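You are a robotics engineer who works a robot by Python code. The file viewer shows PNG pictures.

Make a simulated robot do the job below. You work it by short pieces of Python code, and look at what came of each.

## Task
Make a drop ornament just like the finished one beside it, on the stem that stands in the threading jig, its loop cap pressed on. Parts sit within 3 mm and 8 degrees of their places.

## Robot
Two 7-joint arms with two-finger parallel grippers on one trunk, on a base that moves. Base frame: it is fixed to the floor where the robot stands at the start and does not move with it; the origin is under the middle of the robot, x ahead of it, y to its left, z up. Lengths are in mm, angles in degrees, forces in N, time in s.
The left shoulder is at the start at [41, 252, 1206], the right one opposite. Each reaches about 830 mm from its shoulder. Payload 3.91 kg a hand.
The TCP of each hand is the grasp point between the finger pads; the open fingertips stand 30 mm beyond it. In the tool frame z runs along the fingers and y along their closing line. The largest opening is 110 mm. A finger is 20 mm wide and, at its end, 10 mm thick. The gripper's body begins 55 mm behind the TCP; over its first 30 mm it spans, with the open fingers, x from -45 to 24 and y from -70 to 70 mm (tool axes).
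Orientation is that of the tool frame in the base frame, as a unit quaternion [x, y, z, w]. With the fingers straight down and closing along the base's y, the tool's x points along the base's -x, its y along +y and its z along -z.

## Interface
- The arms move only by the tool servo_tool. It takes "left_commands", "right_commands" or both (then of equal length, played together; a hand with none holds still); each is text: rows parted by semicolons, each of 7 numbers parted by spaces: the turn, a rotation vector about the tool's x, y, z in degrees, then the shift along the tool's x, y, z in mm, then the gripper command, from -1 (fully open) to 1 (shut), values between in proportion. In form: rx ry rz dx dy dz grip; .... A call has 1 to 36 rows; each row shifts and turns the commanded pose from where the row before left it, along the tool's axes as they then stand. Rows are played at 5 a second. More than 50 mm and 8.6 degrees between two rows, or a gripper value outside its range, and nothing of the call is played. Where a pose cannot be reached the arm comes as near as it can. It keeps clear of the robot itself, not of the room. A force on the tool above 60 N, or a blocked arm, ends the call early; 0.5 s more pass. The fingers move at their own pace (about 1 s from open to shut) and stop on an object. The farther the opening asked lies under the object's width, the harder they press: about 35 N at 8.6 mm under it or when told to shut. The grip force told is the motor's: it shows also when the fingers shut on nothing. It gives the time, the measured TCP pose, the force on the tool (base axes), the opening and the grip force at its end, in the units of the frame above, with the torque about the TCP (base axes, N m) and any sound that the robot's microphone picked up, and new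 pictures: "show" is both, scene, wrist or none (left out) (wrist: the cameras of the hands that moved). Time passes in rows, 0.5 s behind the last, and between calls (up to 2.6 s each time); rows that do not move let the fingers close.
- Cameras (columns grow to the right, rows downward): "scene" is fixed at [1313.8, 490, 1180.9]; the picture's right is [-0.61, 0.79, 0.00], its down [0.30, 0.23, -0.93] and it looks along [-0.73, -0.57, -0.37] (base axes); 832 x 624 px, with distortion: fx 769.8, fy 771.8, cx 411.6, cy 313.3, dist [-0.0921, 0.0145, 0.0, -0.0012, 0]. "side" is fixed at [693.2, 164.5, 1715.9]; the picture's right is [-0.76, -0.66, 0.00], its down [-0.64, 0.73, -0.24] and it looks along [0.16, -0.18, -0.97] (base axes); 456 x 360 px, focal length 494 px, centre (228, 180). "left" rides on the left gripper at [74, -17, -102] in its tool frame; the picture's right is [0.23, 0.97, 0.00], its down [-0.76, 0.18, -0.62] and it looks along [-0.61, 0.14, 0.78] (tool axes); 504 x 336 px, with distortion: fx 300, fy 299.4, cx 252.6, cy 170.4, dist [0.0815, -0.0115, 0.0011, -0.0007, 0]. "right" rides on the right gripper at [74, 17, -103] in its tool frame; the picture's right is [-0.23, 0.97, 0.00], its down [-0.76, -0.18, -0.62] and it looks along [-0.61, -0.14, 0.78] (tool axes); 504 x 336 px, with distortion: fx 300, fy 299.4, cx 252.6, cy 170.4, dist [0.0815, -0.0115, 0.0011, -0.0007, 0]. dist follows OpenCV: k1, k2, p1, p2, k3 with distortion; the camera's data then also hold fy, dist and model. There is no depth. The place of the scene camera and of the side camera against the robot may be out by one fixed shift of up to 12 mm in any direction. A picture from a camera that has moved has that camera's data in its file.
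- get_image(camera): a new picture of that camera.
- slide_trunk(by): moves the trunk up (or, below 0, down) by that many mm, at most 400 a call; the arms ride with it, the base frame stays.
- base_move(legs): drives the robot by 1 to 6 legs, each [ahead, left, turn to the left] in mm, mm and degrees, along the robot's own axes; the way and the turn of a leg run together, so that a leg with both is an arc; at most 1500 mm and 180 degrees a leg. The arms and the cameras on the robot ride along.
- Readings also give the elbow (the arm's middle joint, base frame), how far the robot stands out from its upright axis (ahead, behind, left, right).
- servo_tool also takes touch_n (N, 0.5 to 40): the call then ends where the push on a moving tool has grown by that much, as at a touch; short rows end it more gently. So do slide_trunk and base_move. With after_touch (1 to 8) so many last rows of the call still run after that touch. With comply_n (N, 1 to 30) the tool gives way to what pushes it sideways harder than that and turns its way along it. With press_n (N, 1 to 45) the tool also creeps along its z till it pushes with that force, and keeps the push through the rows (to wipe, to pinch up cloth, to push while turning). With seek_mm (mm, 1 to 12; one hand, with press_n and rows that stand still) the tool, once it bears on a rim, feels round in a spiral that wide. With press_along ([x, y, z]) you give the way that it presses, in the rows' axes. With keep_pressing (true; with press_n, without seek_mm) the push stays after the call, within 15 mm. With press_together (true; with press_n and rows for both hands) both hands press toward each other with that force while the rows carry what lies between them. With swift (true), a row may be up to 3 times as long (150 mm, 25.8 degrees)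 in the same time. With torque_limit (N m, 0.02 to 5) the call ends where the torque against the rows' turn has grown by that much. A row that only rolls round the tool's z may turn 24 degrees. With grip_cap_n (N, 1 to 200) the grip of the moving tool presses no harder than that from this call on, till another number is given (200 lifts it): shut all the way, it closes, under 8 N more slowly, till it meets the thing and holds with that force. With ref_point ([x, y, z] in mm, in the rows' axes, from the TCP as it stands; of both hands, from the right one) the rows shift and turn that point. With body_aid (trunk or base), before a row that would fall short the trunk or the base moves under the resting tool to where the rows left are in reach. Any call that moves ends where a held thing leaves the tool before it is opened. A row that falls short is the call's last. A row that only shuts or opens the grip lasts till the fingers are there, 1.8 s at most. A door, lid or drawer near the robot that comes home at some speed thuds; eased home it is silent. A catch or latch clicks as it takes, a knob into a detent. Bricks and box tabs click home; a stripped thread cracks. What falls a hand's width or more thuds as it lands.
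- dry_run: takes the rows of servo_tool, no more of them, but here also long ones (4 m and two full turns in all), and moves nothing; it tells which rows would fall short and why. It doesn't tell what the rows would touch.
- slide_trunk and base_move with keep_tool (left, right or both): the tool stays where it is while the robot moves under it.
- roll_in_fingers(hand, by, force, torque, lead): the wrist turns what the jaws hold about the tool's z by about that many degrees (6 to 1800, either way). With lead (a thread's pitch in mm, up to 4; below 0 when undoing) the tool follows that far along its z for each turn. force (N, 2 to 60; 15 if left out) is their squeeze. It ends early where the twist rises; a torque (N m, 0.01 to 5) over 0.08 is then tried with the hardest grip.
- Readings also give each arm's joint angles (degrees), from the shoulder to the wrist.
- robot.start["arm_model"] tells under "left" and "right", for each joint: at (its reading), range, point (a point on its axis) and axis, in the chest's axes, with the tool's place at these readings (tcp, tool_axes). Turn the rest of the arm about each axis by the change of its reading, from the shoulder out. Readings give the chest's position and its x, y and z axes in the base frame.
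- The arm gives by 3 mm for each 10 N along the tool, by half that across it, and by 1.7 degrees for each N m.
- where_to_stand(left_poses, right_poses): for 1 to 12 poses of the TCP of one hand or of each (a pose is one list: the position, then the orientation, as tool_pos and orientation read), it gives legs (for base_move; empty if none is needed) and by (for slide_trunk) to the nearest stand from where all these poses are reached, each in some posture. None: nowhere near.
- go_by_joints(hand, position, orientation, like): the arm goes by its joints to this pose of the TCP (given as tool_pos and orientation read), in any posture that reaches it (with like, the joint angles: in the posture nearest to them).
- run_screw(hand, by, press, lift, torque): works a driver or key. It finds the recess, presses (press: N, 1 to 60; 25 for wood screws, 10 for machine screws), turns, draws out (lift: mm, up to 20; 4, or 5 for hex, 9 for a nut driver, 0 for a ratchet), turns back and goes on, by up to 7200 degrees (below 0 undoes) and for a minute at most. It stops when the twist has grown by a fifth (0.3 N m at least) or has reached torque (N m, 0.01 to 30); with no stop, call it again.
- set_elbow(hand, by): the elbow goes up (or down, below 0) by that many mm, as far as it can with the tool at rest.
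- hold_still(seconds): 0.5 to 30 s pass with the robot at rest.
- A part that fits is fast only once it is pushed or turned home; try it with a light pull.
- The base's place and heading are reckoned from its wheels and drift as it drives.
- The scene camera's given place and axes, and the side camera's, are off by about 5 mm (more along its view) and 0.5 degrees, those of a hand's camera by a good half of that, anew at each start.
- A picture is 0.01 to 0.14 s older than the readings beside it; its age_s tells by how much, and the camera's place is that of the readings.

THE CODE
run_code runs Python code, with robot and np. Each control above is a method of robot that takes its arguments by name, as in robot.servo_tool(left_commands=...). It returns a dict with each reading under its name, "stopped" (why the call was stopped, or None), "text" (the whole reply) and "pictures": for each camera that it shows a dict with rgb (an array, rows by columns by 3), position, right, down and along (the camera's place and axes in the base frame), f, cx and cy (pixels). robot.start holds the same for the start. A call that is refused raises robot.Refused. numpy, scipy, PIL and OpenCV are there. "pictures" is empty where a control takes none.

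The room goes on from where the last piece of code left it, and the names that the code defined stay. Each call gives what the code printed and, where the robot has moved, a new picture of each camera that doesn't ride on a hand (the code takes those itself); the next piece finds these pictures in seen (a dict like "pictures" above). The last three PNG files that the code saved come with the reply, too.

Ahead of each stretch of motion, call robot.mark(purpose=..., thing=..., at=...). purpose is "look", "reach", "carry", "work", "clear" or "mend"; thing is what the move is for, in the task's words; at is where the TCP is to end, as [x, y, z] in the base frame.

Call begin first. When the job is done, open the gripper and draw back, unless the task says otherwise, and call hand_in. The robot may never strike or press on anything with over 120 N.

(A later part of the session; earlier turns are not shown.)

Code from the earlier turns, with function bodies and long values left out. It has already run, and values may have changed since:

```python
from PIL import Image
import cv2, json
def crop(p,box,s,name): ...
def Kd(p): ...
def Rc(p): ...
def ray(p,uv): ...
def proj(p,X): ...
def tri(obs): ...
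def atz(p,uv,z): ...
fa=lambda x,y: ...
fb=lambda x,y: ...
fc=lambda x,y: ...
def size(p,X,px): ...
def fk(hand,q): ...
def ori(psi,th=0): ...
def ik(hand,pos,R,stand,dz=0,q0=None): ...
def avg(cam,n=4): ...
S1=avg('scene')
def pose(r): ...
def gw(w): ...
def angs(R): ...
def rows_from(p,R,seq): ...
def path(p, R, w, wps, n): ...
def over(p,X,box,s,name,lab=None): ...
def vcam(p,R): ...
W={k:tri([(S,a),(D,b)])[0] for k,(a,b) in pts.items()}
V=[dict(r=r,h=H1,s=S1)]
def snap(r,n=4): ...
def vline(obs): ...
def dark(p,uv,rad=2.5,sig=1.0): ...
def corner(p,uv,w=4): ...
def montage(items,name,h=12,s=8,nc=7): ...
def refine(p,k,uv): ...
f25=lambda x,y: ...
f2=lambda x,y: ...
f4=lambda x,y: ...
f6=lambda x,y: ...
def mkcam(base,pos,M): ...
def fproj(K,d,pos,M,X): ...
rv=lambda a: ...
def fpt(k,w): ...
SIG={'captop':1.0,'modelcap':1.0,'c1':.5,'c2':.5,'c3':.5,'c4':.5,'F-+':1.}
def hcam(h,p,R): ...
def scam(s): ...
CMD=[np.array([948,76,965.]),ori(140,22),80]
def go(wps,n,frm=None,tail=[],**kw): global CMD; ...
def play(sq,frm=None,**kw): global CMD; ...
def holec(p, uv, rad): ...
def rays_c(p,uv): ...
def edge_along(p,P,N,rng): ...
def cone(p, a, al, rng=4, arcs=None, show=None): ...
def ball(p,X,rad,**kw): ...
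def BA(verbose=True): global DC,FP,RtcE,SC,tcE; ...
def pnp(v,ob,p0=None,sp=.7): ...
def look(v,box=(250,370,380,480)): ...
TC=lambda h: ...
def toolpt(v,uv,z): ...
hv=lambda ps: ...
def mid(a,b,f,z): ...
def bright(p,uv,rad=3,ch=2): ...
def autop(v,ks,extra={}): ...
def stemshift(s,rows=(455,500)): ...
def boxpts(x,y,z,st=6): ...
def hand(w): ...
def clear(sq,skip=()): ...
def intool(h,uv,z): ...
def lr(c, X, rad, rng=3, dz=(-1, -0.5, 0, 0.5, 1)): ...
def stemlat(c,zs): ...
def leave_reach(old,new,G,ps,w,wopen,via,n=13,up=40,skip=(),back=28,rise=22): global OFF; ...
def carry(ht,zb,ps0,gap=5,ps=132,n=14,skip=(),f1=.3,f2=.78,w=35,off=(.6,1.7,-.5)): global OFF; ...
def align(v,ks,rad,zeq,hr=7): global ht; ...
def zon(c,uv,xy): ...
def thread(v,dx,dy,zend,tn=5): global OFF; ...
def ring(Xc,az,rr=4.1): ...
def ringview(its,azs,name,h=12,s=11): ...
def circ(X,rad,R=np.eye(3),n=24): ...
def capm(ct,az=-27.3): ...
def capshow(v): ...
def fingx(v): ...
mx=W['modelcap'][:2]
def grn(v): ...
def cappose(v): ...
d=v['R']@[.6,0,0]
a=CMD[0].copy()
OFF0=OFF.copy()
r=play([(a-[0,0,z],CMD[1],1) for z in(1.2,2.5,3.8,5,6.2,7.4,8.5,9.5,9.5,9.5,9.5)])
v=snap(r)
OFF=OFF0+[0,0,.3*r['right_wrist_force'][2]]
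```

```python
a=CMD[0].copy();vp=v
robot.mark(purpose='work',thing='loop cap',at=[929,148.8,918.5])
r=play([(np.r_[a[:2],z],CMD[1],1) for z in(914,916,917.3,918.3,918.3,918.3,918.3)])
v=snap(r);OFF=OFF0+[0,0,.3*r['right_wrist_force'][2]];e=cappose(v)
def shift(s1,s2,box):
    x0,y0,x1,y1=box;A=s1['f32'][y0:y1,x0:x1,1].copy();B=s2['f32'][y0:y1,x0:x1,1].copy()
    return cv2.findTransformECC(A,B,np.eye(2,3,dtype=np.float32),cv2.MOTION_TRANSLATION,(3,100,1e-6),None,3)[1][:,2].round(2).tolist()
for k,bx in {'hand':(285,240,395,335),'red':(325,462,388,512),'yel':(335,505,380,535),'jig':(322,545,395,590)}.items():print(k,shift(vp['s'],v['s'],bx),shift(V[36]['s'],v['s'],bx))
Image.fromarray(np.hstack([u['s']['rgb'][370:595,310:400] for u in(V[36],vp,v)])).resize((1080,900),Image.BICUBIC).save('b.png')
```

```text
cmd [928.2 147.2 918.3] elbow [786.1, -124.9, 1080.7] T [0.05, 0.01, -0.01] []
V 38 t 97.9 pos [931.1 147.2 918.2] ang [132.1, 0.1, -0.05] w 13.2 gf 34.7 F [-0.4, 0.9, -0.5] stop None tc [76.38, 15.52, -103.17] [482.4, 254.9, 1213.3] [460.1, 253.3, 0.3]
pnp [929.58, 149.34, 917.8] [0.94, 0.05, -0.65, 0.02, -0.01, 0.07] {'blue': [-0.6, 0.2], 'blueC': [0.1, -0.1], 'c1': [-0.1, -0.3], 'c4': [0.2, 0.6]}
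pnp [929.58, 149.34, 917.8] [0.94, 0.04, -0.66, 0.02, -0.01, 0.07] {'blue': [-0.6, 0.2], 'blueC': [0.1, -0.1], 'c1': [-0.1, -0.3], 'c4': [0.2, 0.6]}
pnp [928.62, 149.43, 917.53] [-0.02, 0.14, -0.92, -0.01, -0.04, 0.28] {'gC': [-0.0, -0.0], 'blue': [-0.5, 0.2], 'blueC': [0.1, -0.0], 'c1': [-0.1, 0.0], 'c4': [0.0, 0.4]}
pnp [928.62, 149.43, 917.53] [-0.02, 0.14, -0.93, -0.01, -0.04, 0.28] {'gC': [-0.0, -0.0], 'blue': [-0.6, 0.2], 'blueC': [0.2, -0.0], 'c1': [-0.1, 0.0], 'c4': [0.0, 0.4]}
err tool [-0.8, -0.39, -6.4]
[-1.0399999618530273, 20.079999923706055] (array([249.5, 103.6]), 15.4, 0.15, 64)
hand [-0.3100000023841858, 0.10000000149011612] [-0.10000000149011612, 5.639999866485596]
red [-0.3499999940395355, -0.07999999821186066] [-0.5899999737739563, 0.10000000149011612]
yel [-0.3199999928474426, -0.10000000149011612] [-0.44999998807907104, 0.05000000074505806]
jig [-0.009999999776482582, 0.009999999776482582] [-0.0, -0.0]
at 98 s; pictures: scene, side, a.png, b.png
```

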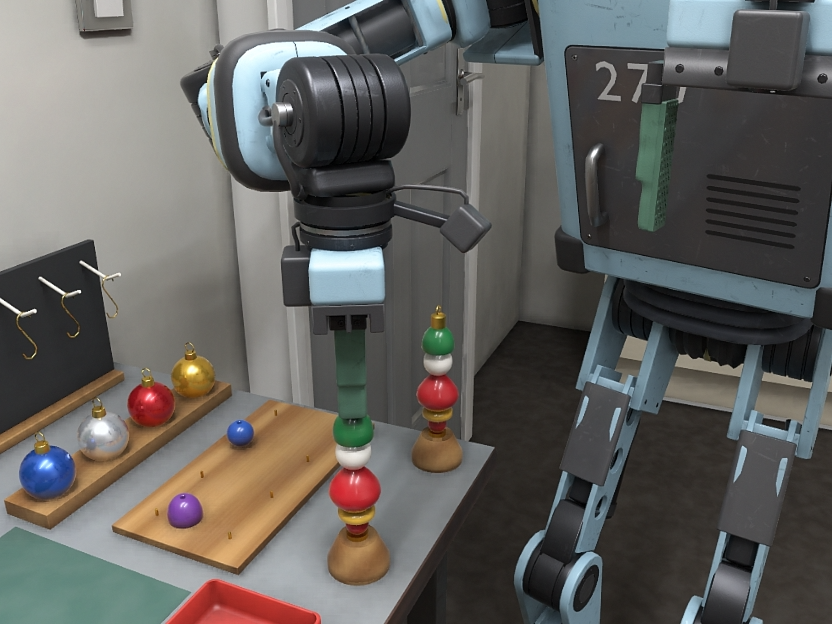

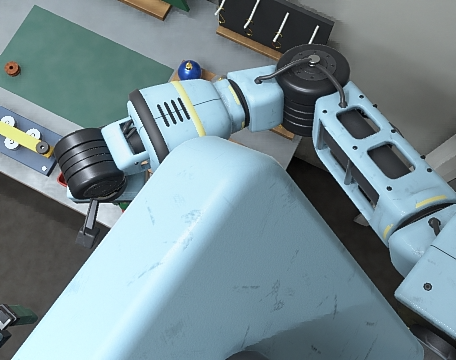

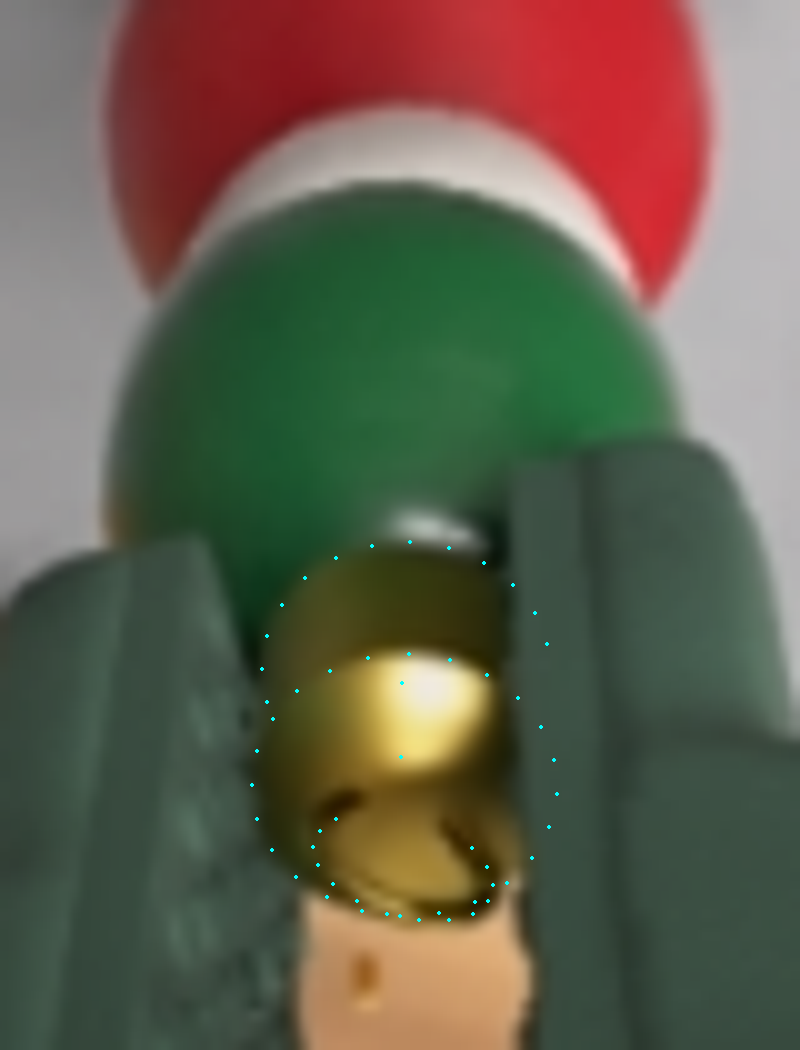

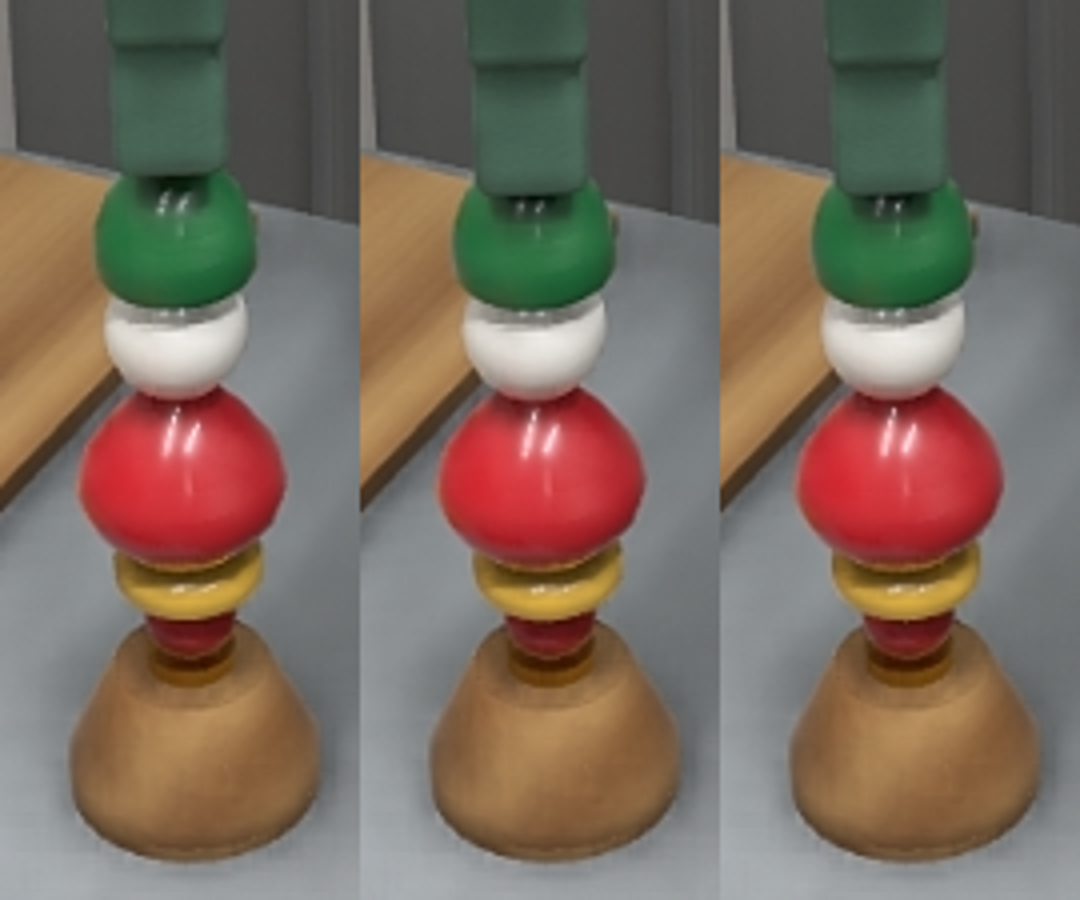

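```python
vq=v
r=play([(np.r_[a[:2],z],CMD[1],1) for z in(919.2,920,920,920,920)])
v=snap(r)
for k,bx in {'hand':(330,300,372,400),'red':(325,462,388,512),'yel':(335,505,380,535),'jig':(322,545,395,590)}.items():print(k,shift(vq['s'],v['s'],bx))
print('green in hand cam',shift(vq['h'],v['h'],(222,66,280,95)),'cap in hand cam',shift(vq['h'],v['h'],(236,112,262,150)))
Image.fromarray(np.hstack([u['s']['rgb'][370:595,310:400] for u in(vq,v)])).resize((900,1125),Image.BICUBIC).save('b.png')
```

```text
cmd [928.2 147.2 920. ] elbow [787.1, -126.3, 1085.7] T [0.03, 0.05, 0.0] []
V 39 t 99.0 pos [931.  148.4 920.9] ang [132.1, 0.1, -0.05] w 13.2 gf 34.9 F [0.4, -0.3, -0.8] stop None tc [74.37, 13.43, -103.18] [482.4, 254.9, 1213.3] [460.1, 253.3, 0.3]
hand [-0.09000000357627869, -2.809999942779541]
red [0.05000000074505806, -1.8899999856948853]
yel [-0.10000000149011612, -1.940000057220459]
jig [-0.0, -0.0]
green in hand cam [0.019999999552965164, 0.019999999552965164] cap in hand cam [-0.009999999776482582, -0.009999999776482582]
at 99 s; pictures: scene, side, b.png
```

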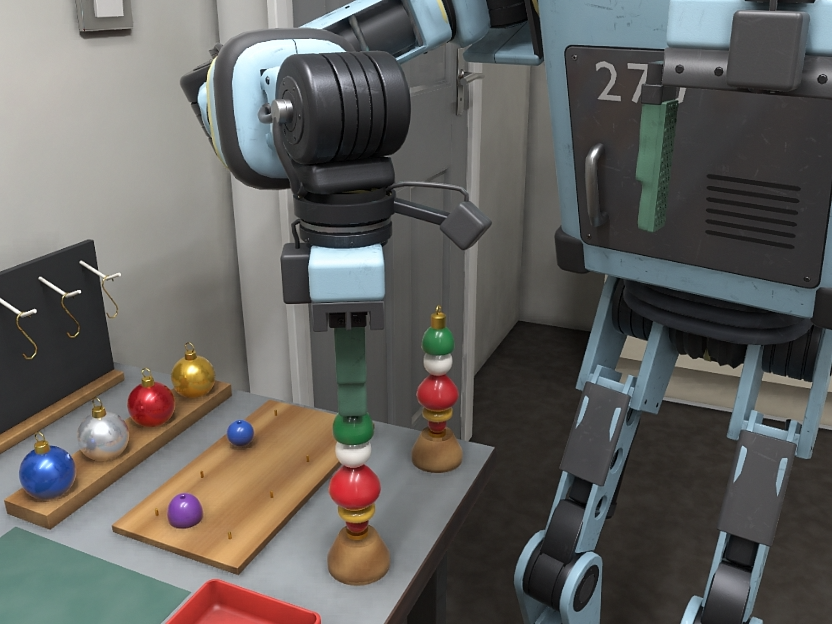

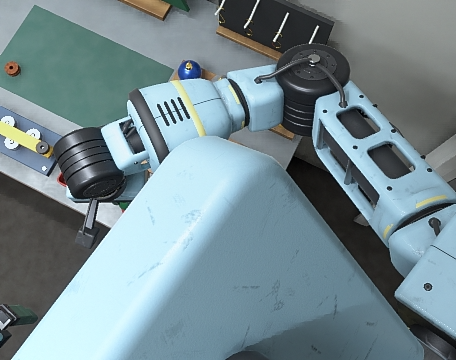

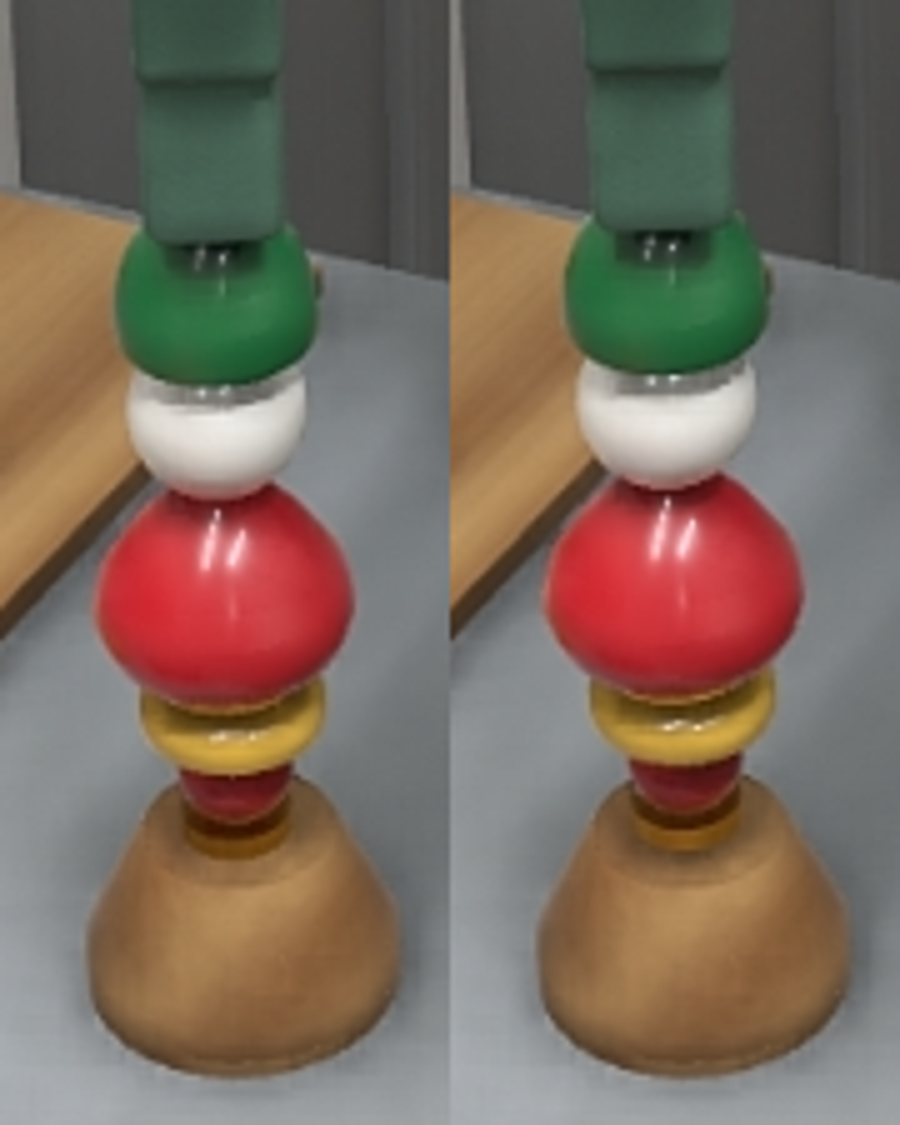

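```python
robot.mark(purpose='work',thing='drop ornament',at=[929,148.8,917.3])
r=play([(np.r_[a[:2],z],CMD[1],1) for z in(918.2,916.6)]);print(r['right_wrist_force'])
q=CMD[0].copy();end=q+[0,0,105]-45*hv(110)
robot.mark(purpose='clear',thing='loop cap',at=(end+OFF0).tolist())
sq=[(q,CMD[1],gw(45))]+path(q,CMD[1],45,[(q+[0,0,40],132,0,65),(end,132,0,90)],8)
r=play(sq);v=snap(r);s=scam(v['s'])
xy=W['stemtip'][:2]
A=over(s,np.vstack([circ(np.r_[xy,z],7) for z in(886,896.7)]),(330,375,376,425),14,'a.png');B=over(s,np.vstack([circ(np.r_[mx,z],7) for z in(886,896.7)]),(416,292,462,342),14,'a.png')
Image.fromarray(np.hstack([np.array(A),np.array(B)])).save('a.png');crop(v['s'],(300,290,490,600),4,'b.png')
for k,bx in {'jig':(322,555,395,590),'model':(410,300,466,475),'blue':(222,415,258,450),'purple':(163,490,206,532),'baubles':(10,335,225,505)}.items():print(k,shift(S1,v['s'],bx))
```

```text
cmd [928.2 147.2 916.6] elbow [782.6, -122.7, 1083.0] T [0.03, 0.04, -0.01] []
[0.4, 1.0, 1.3]
cmd [ 943.6  104.9 1021.6] elbow [790.6, -156.1, 1144.6] T [0.01, 0.0, 0.0] []
V 40 t 102.6 pos [ 945.1  105.  1022.1] ang [131.69, -0.06, 0.15] w 91.0 gf 0.1 F [-0.1, -0.2, 0.7] stop None tc [76.14, 15.55, -102.24] [483.4, 255.9, 1212.1] [460.1, 253.3, 0.3]
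jig [-0.14000000059604645, -0.15000000596046448]
model [0.05999999865889549, 0.009999999776482582]
blue [-0.029999999329447746, -0.009999999776482582]
purple [-0.20000000298023224, 0.009999999776482582]
baubles [0.11999999731779099, -0.019999999552965164]
at 103 s; pictures: scene, side, a.png, b.png
```

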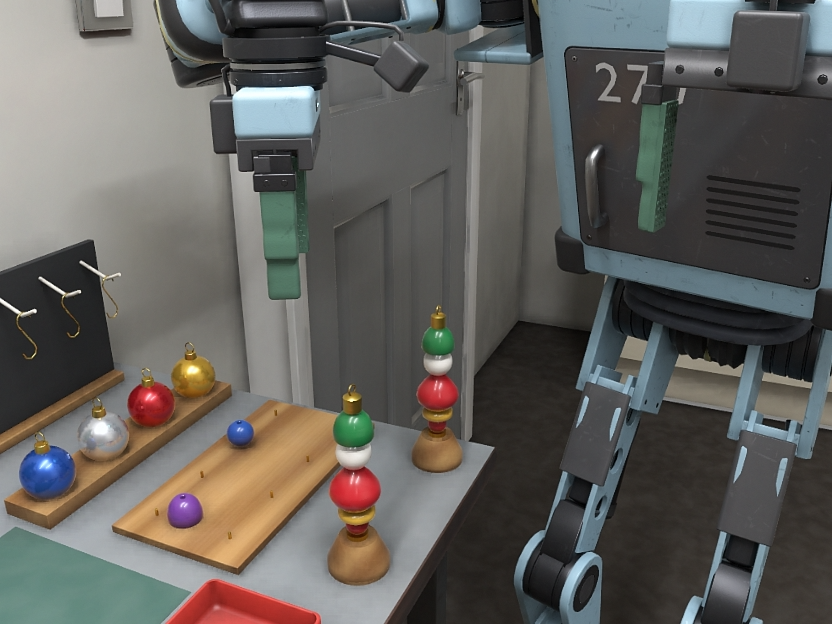

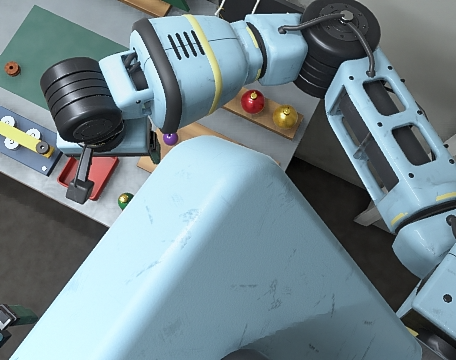

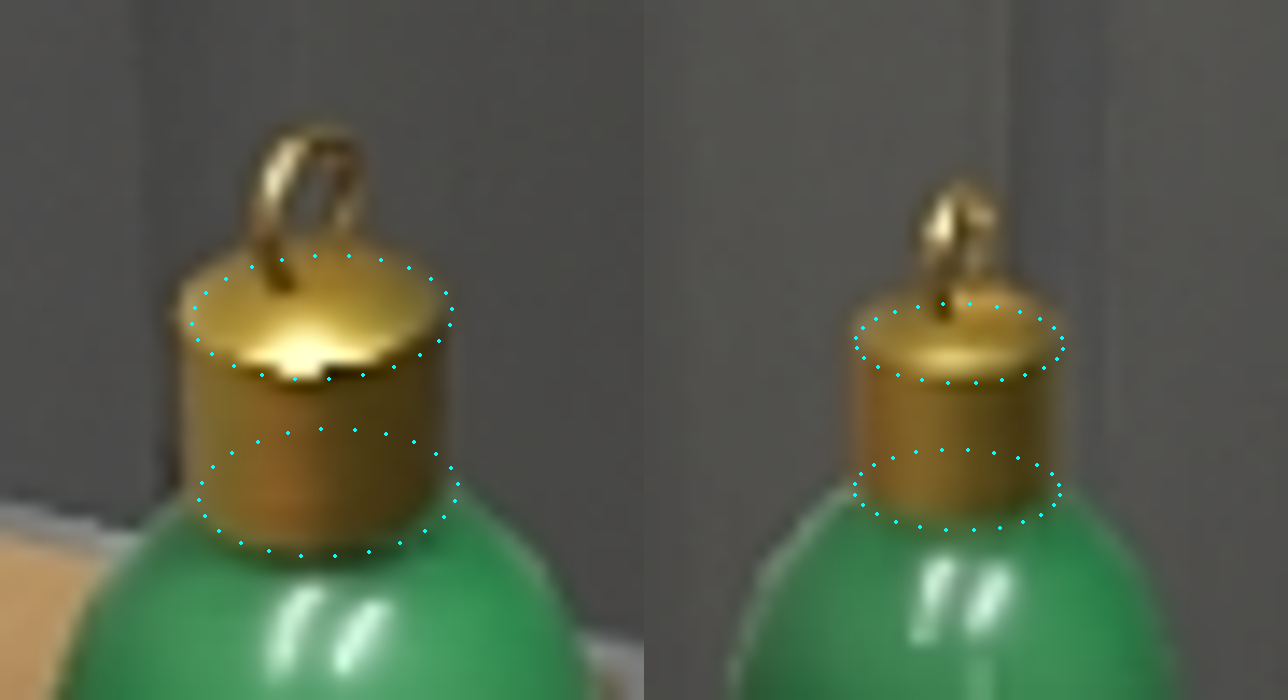

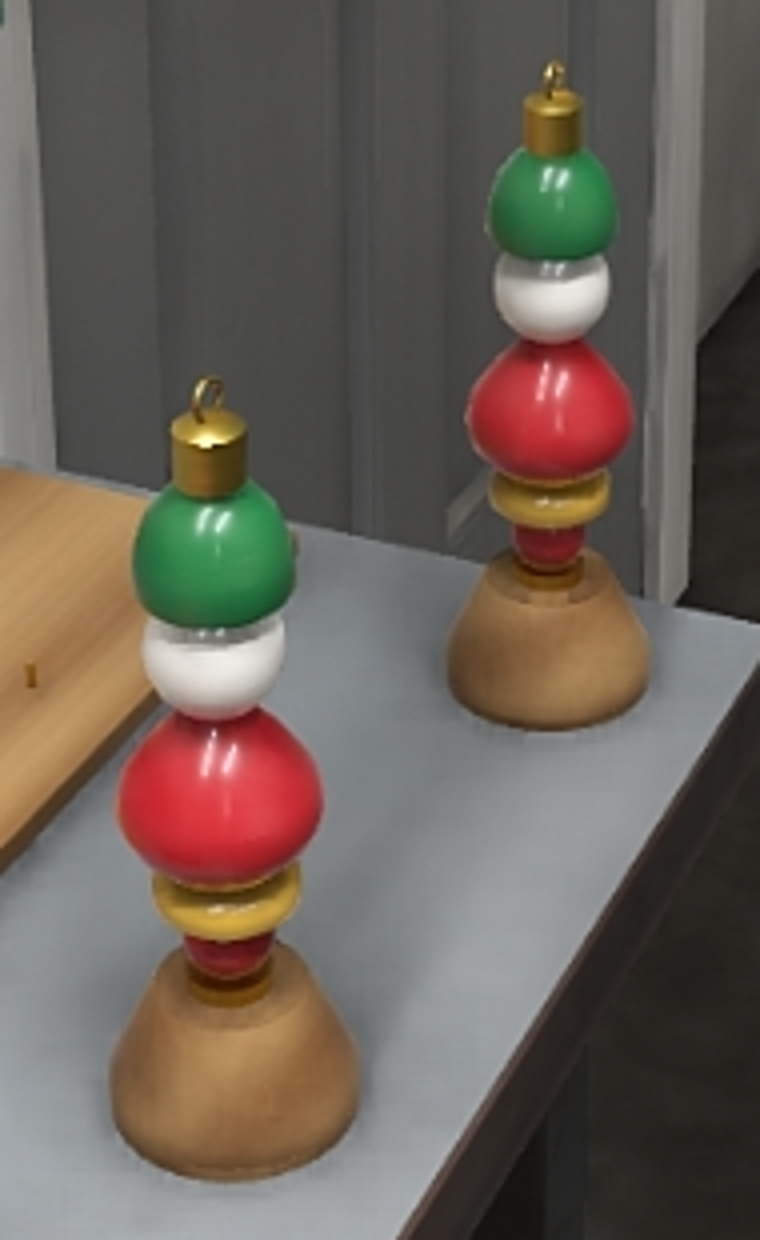

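Request:
hand_in()

```text
Handed in.
```

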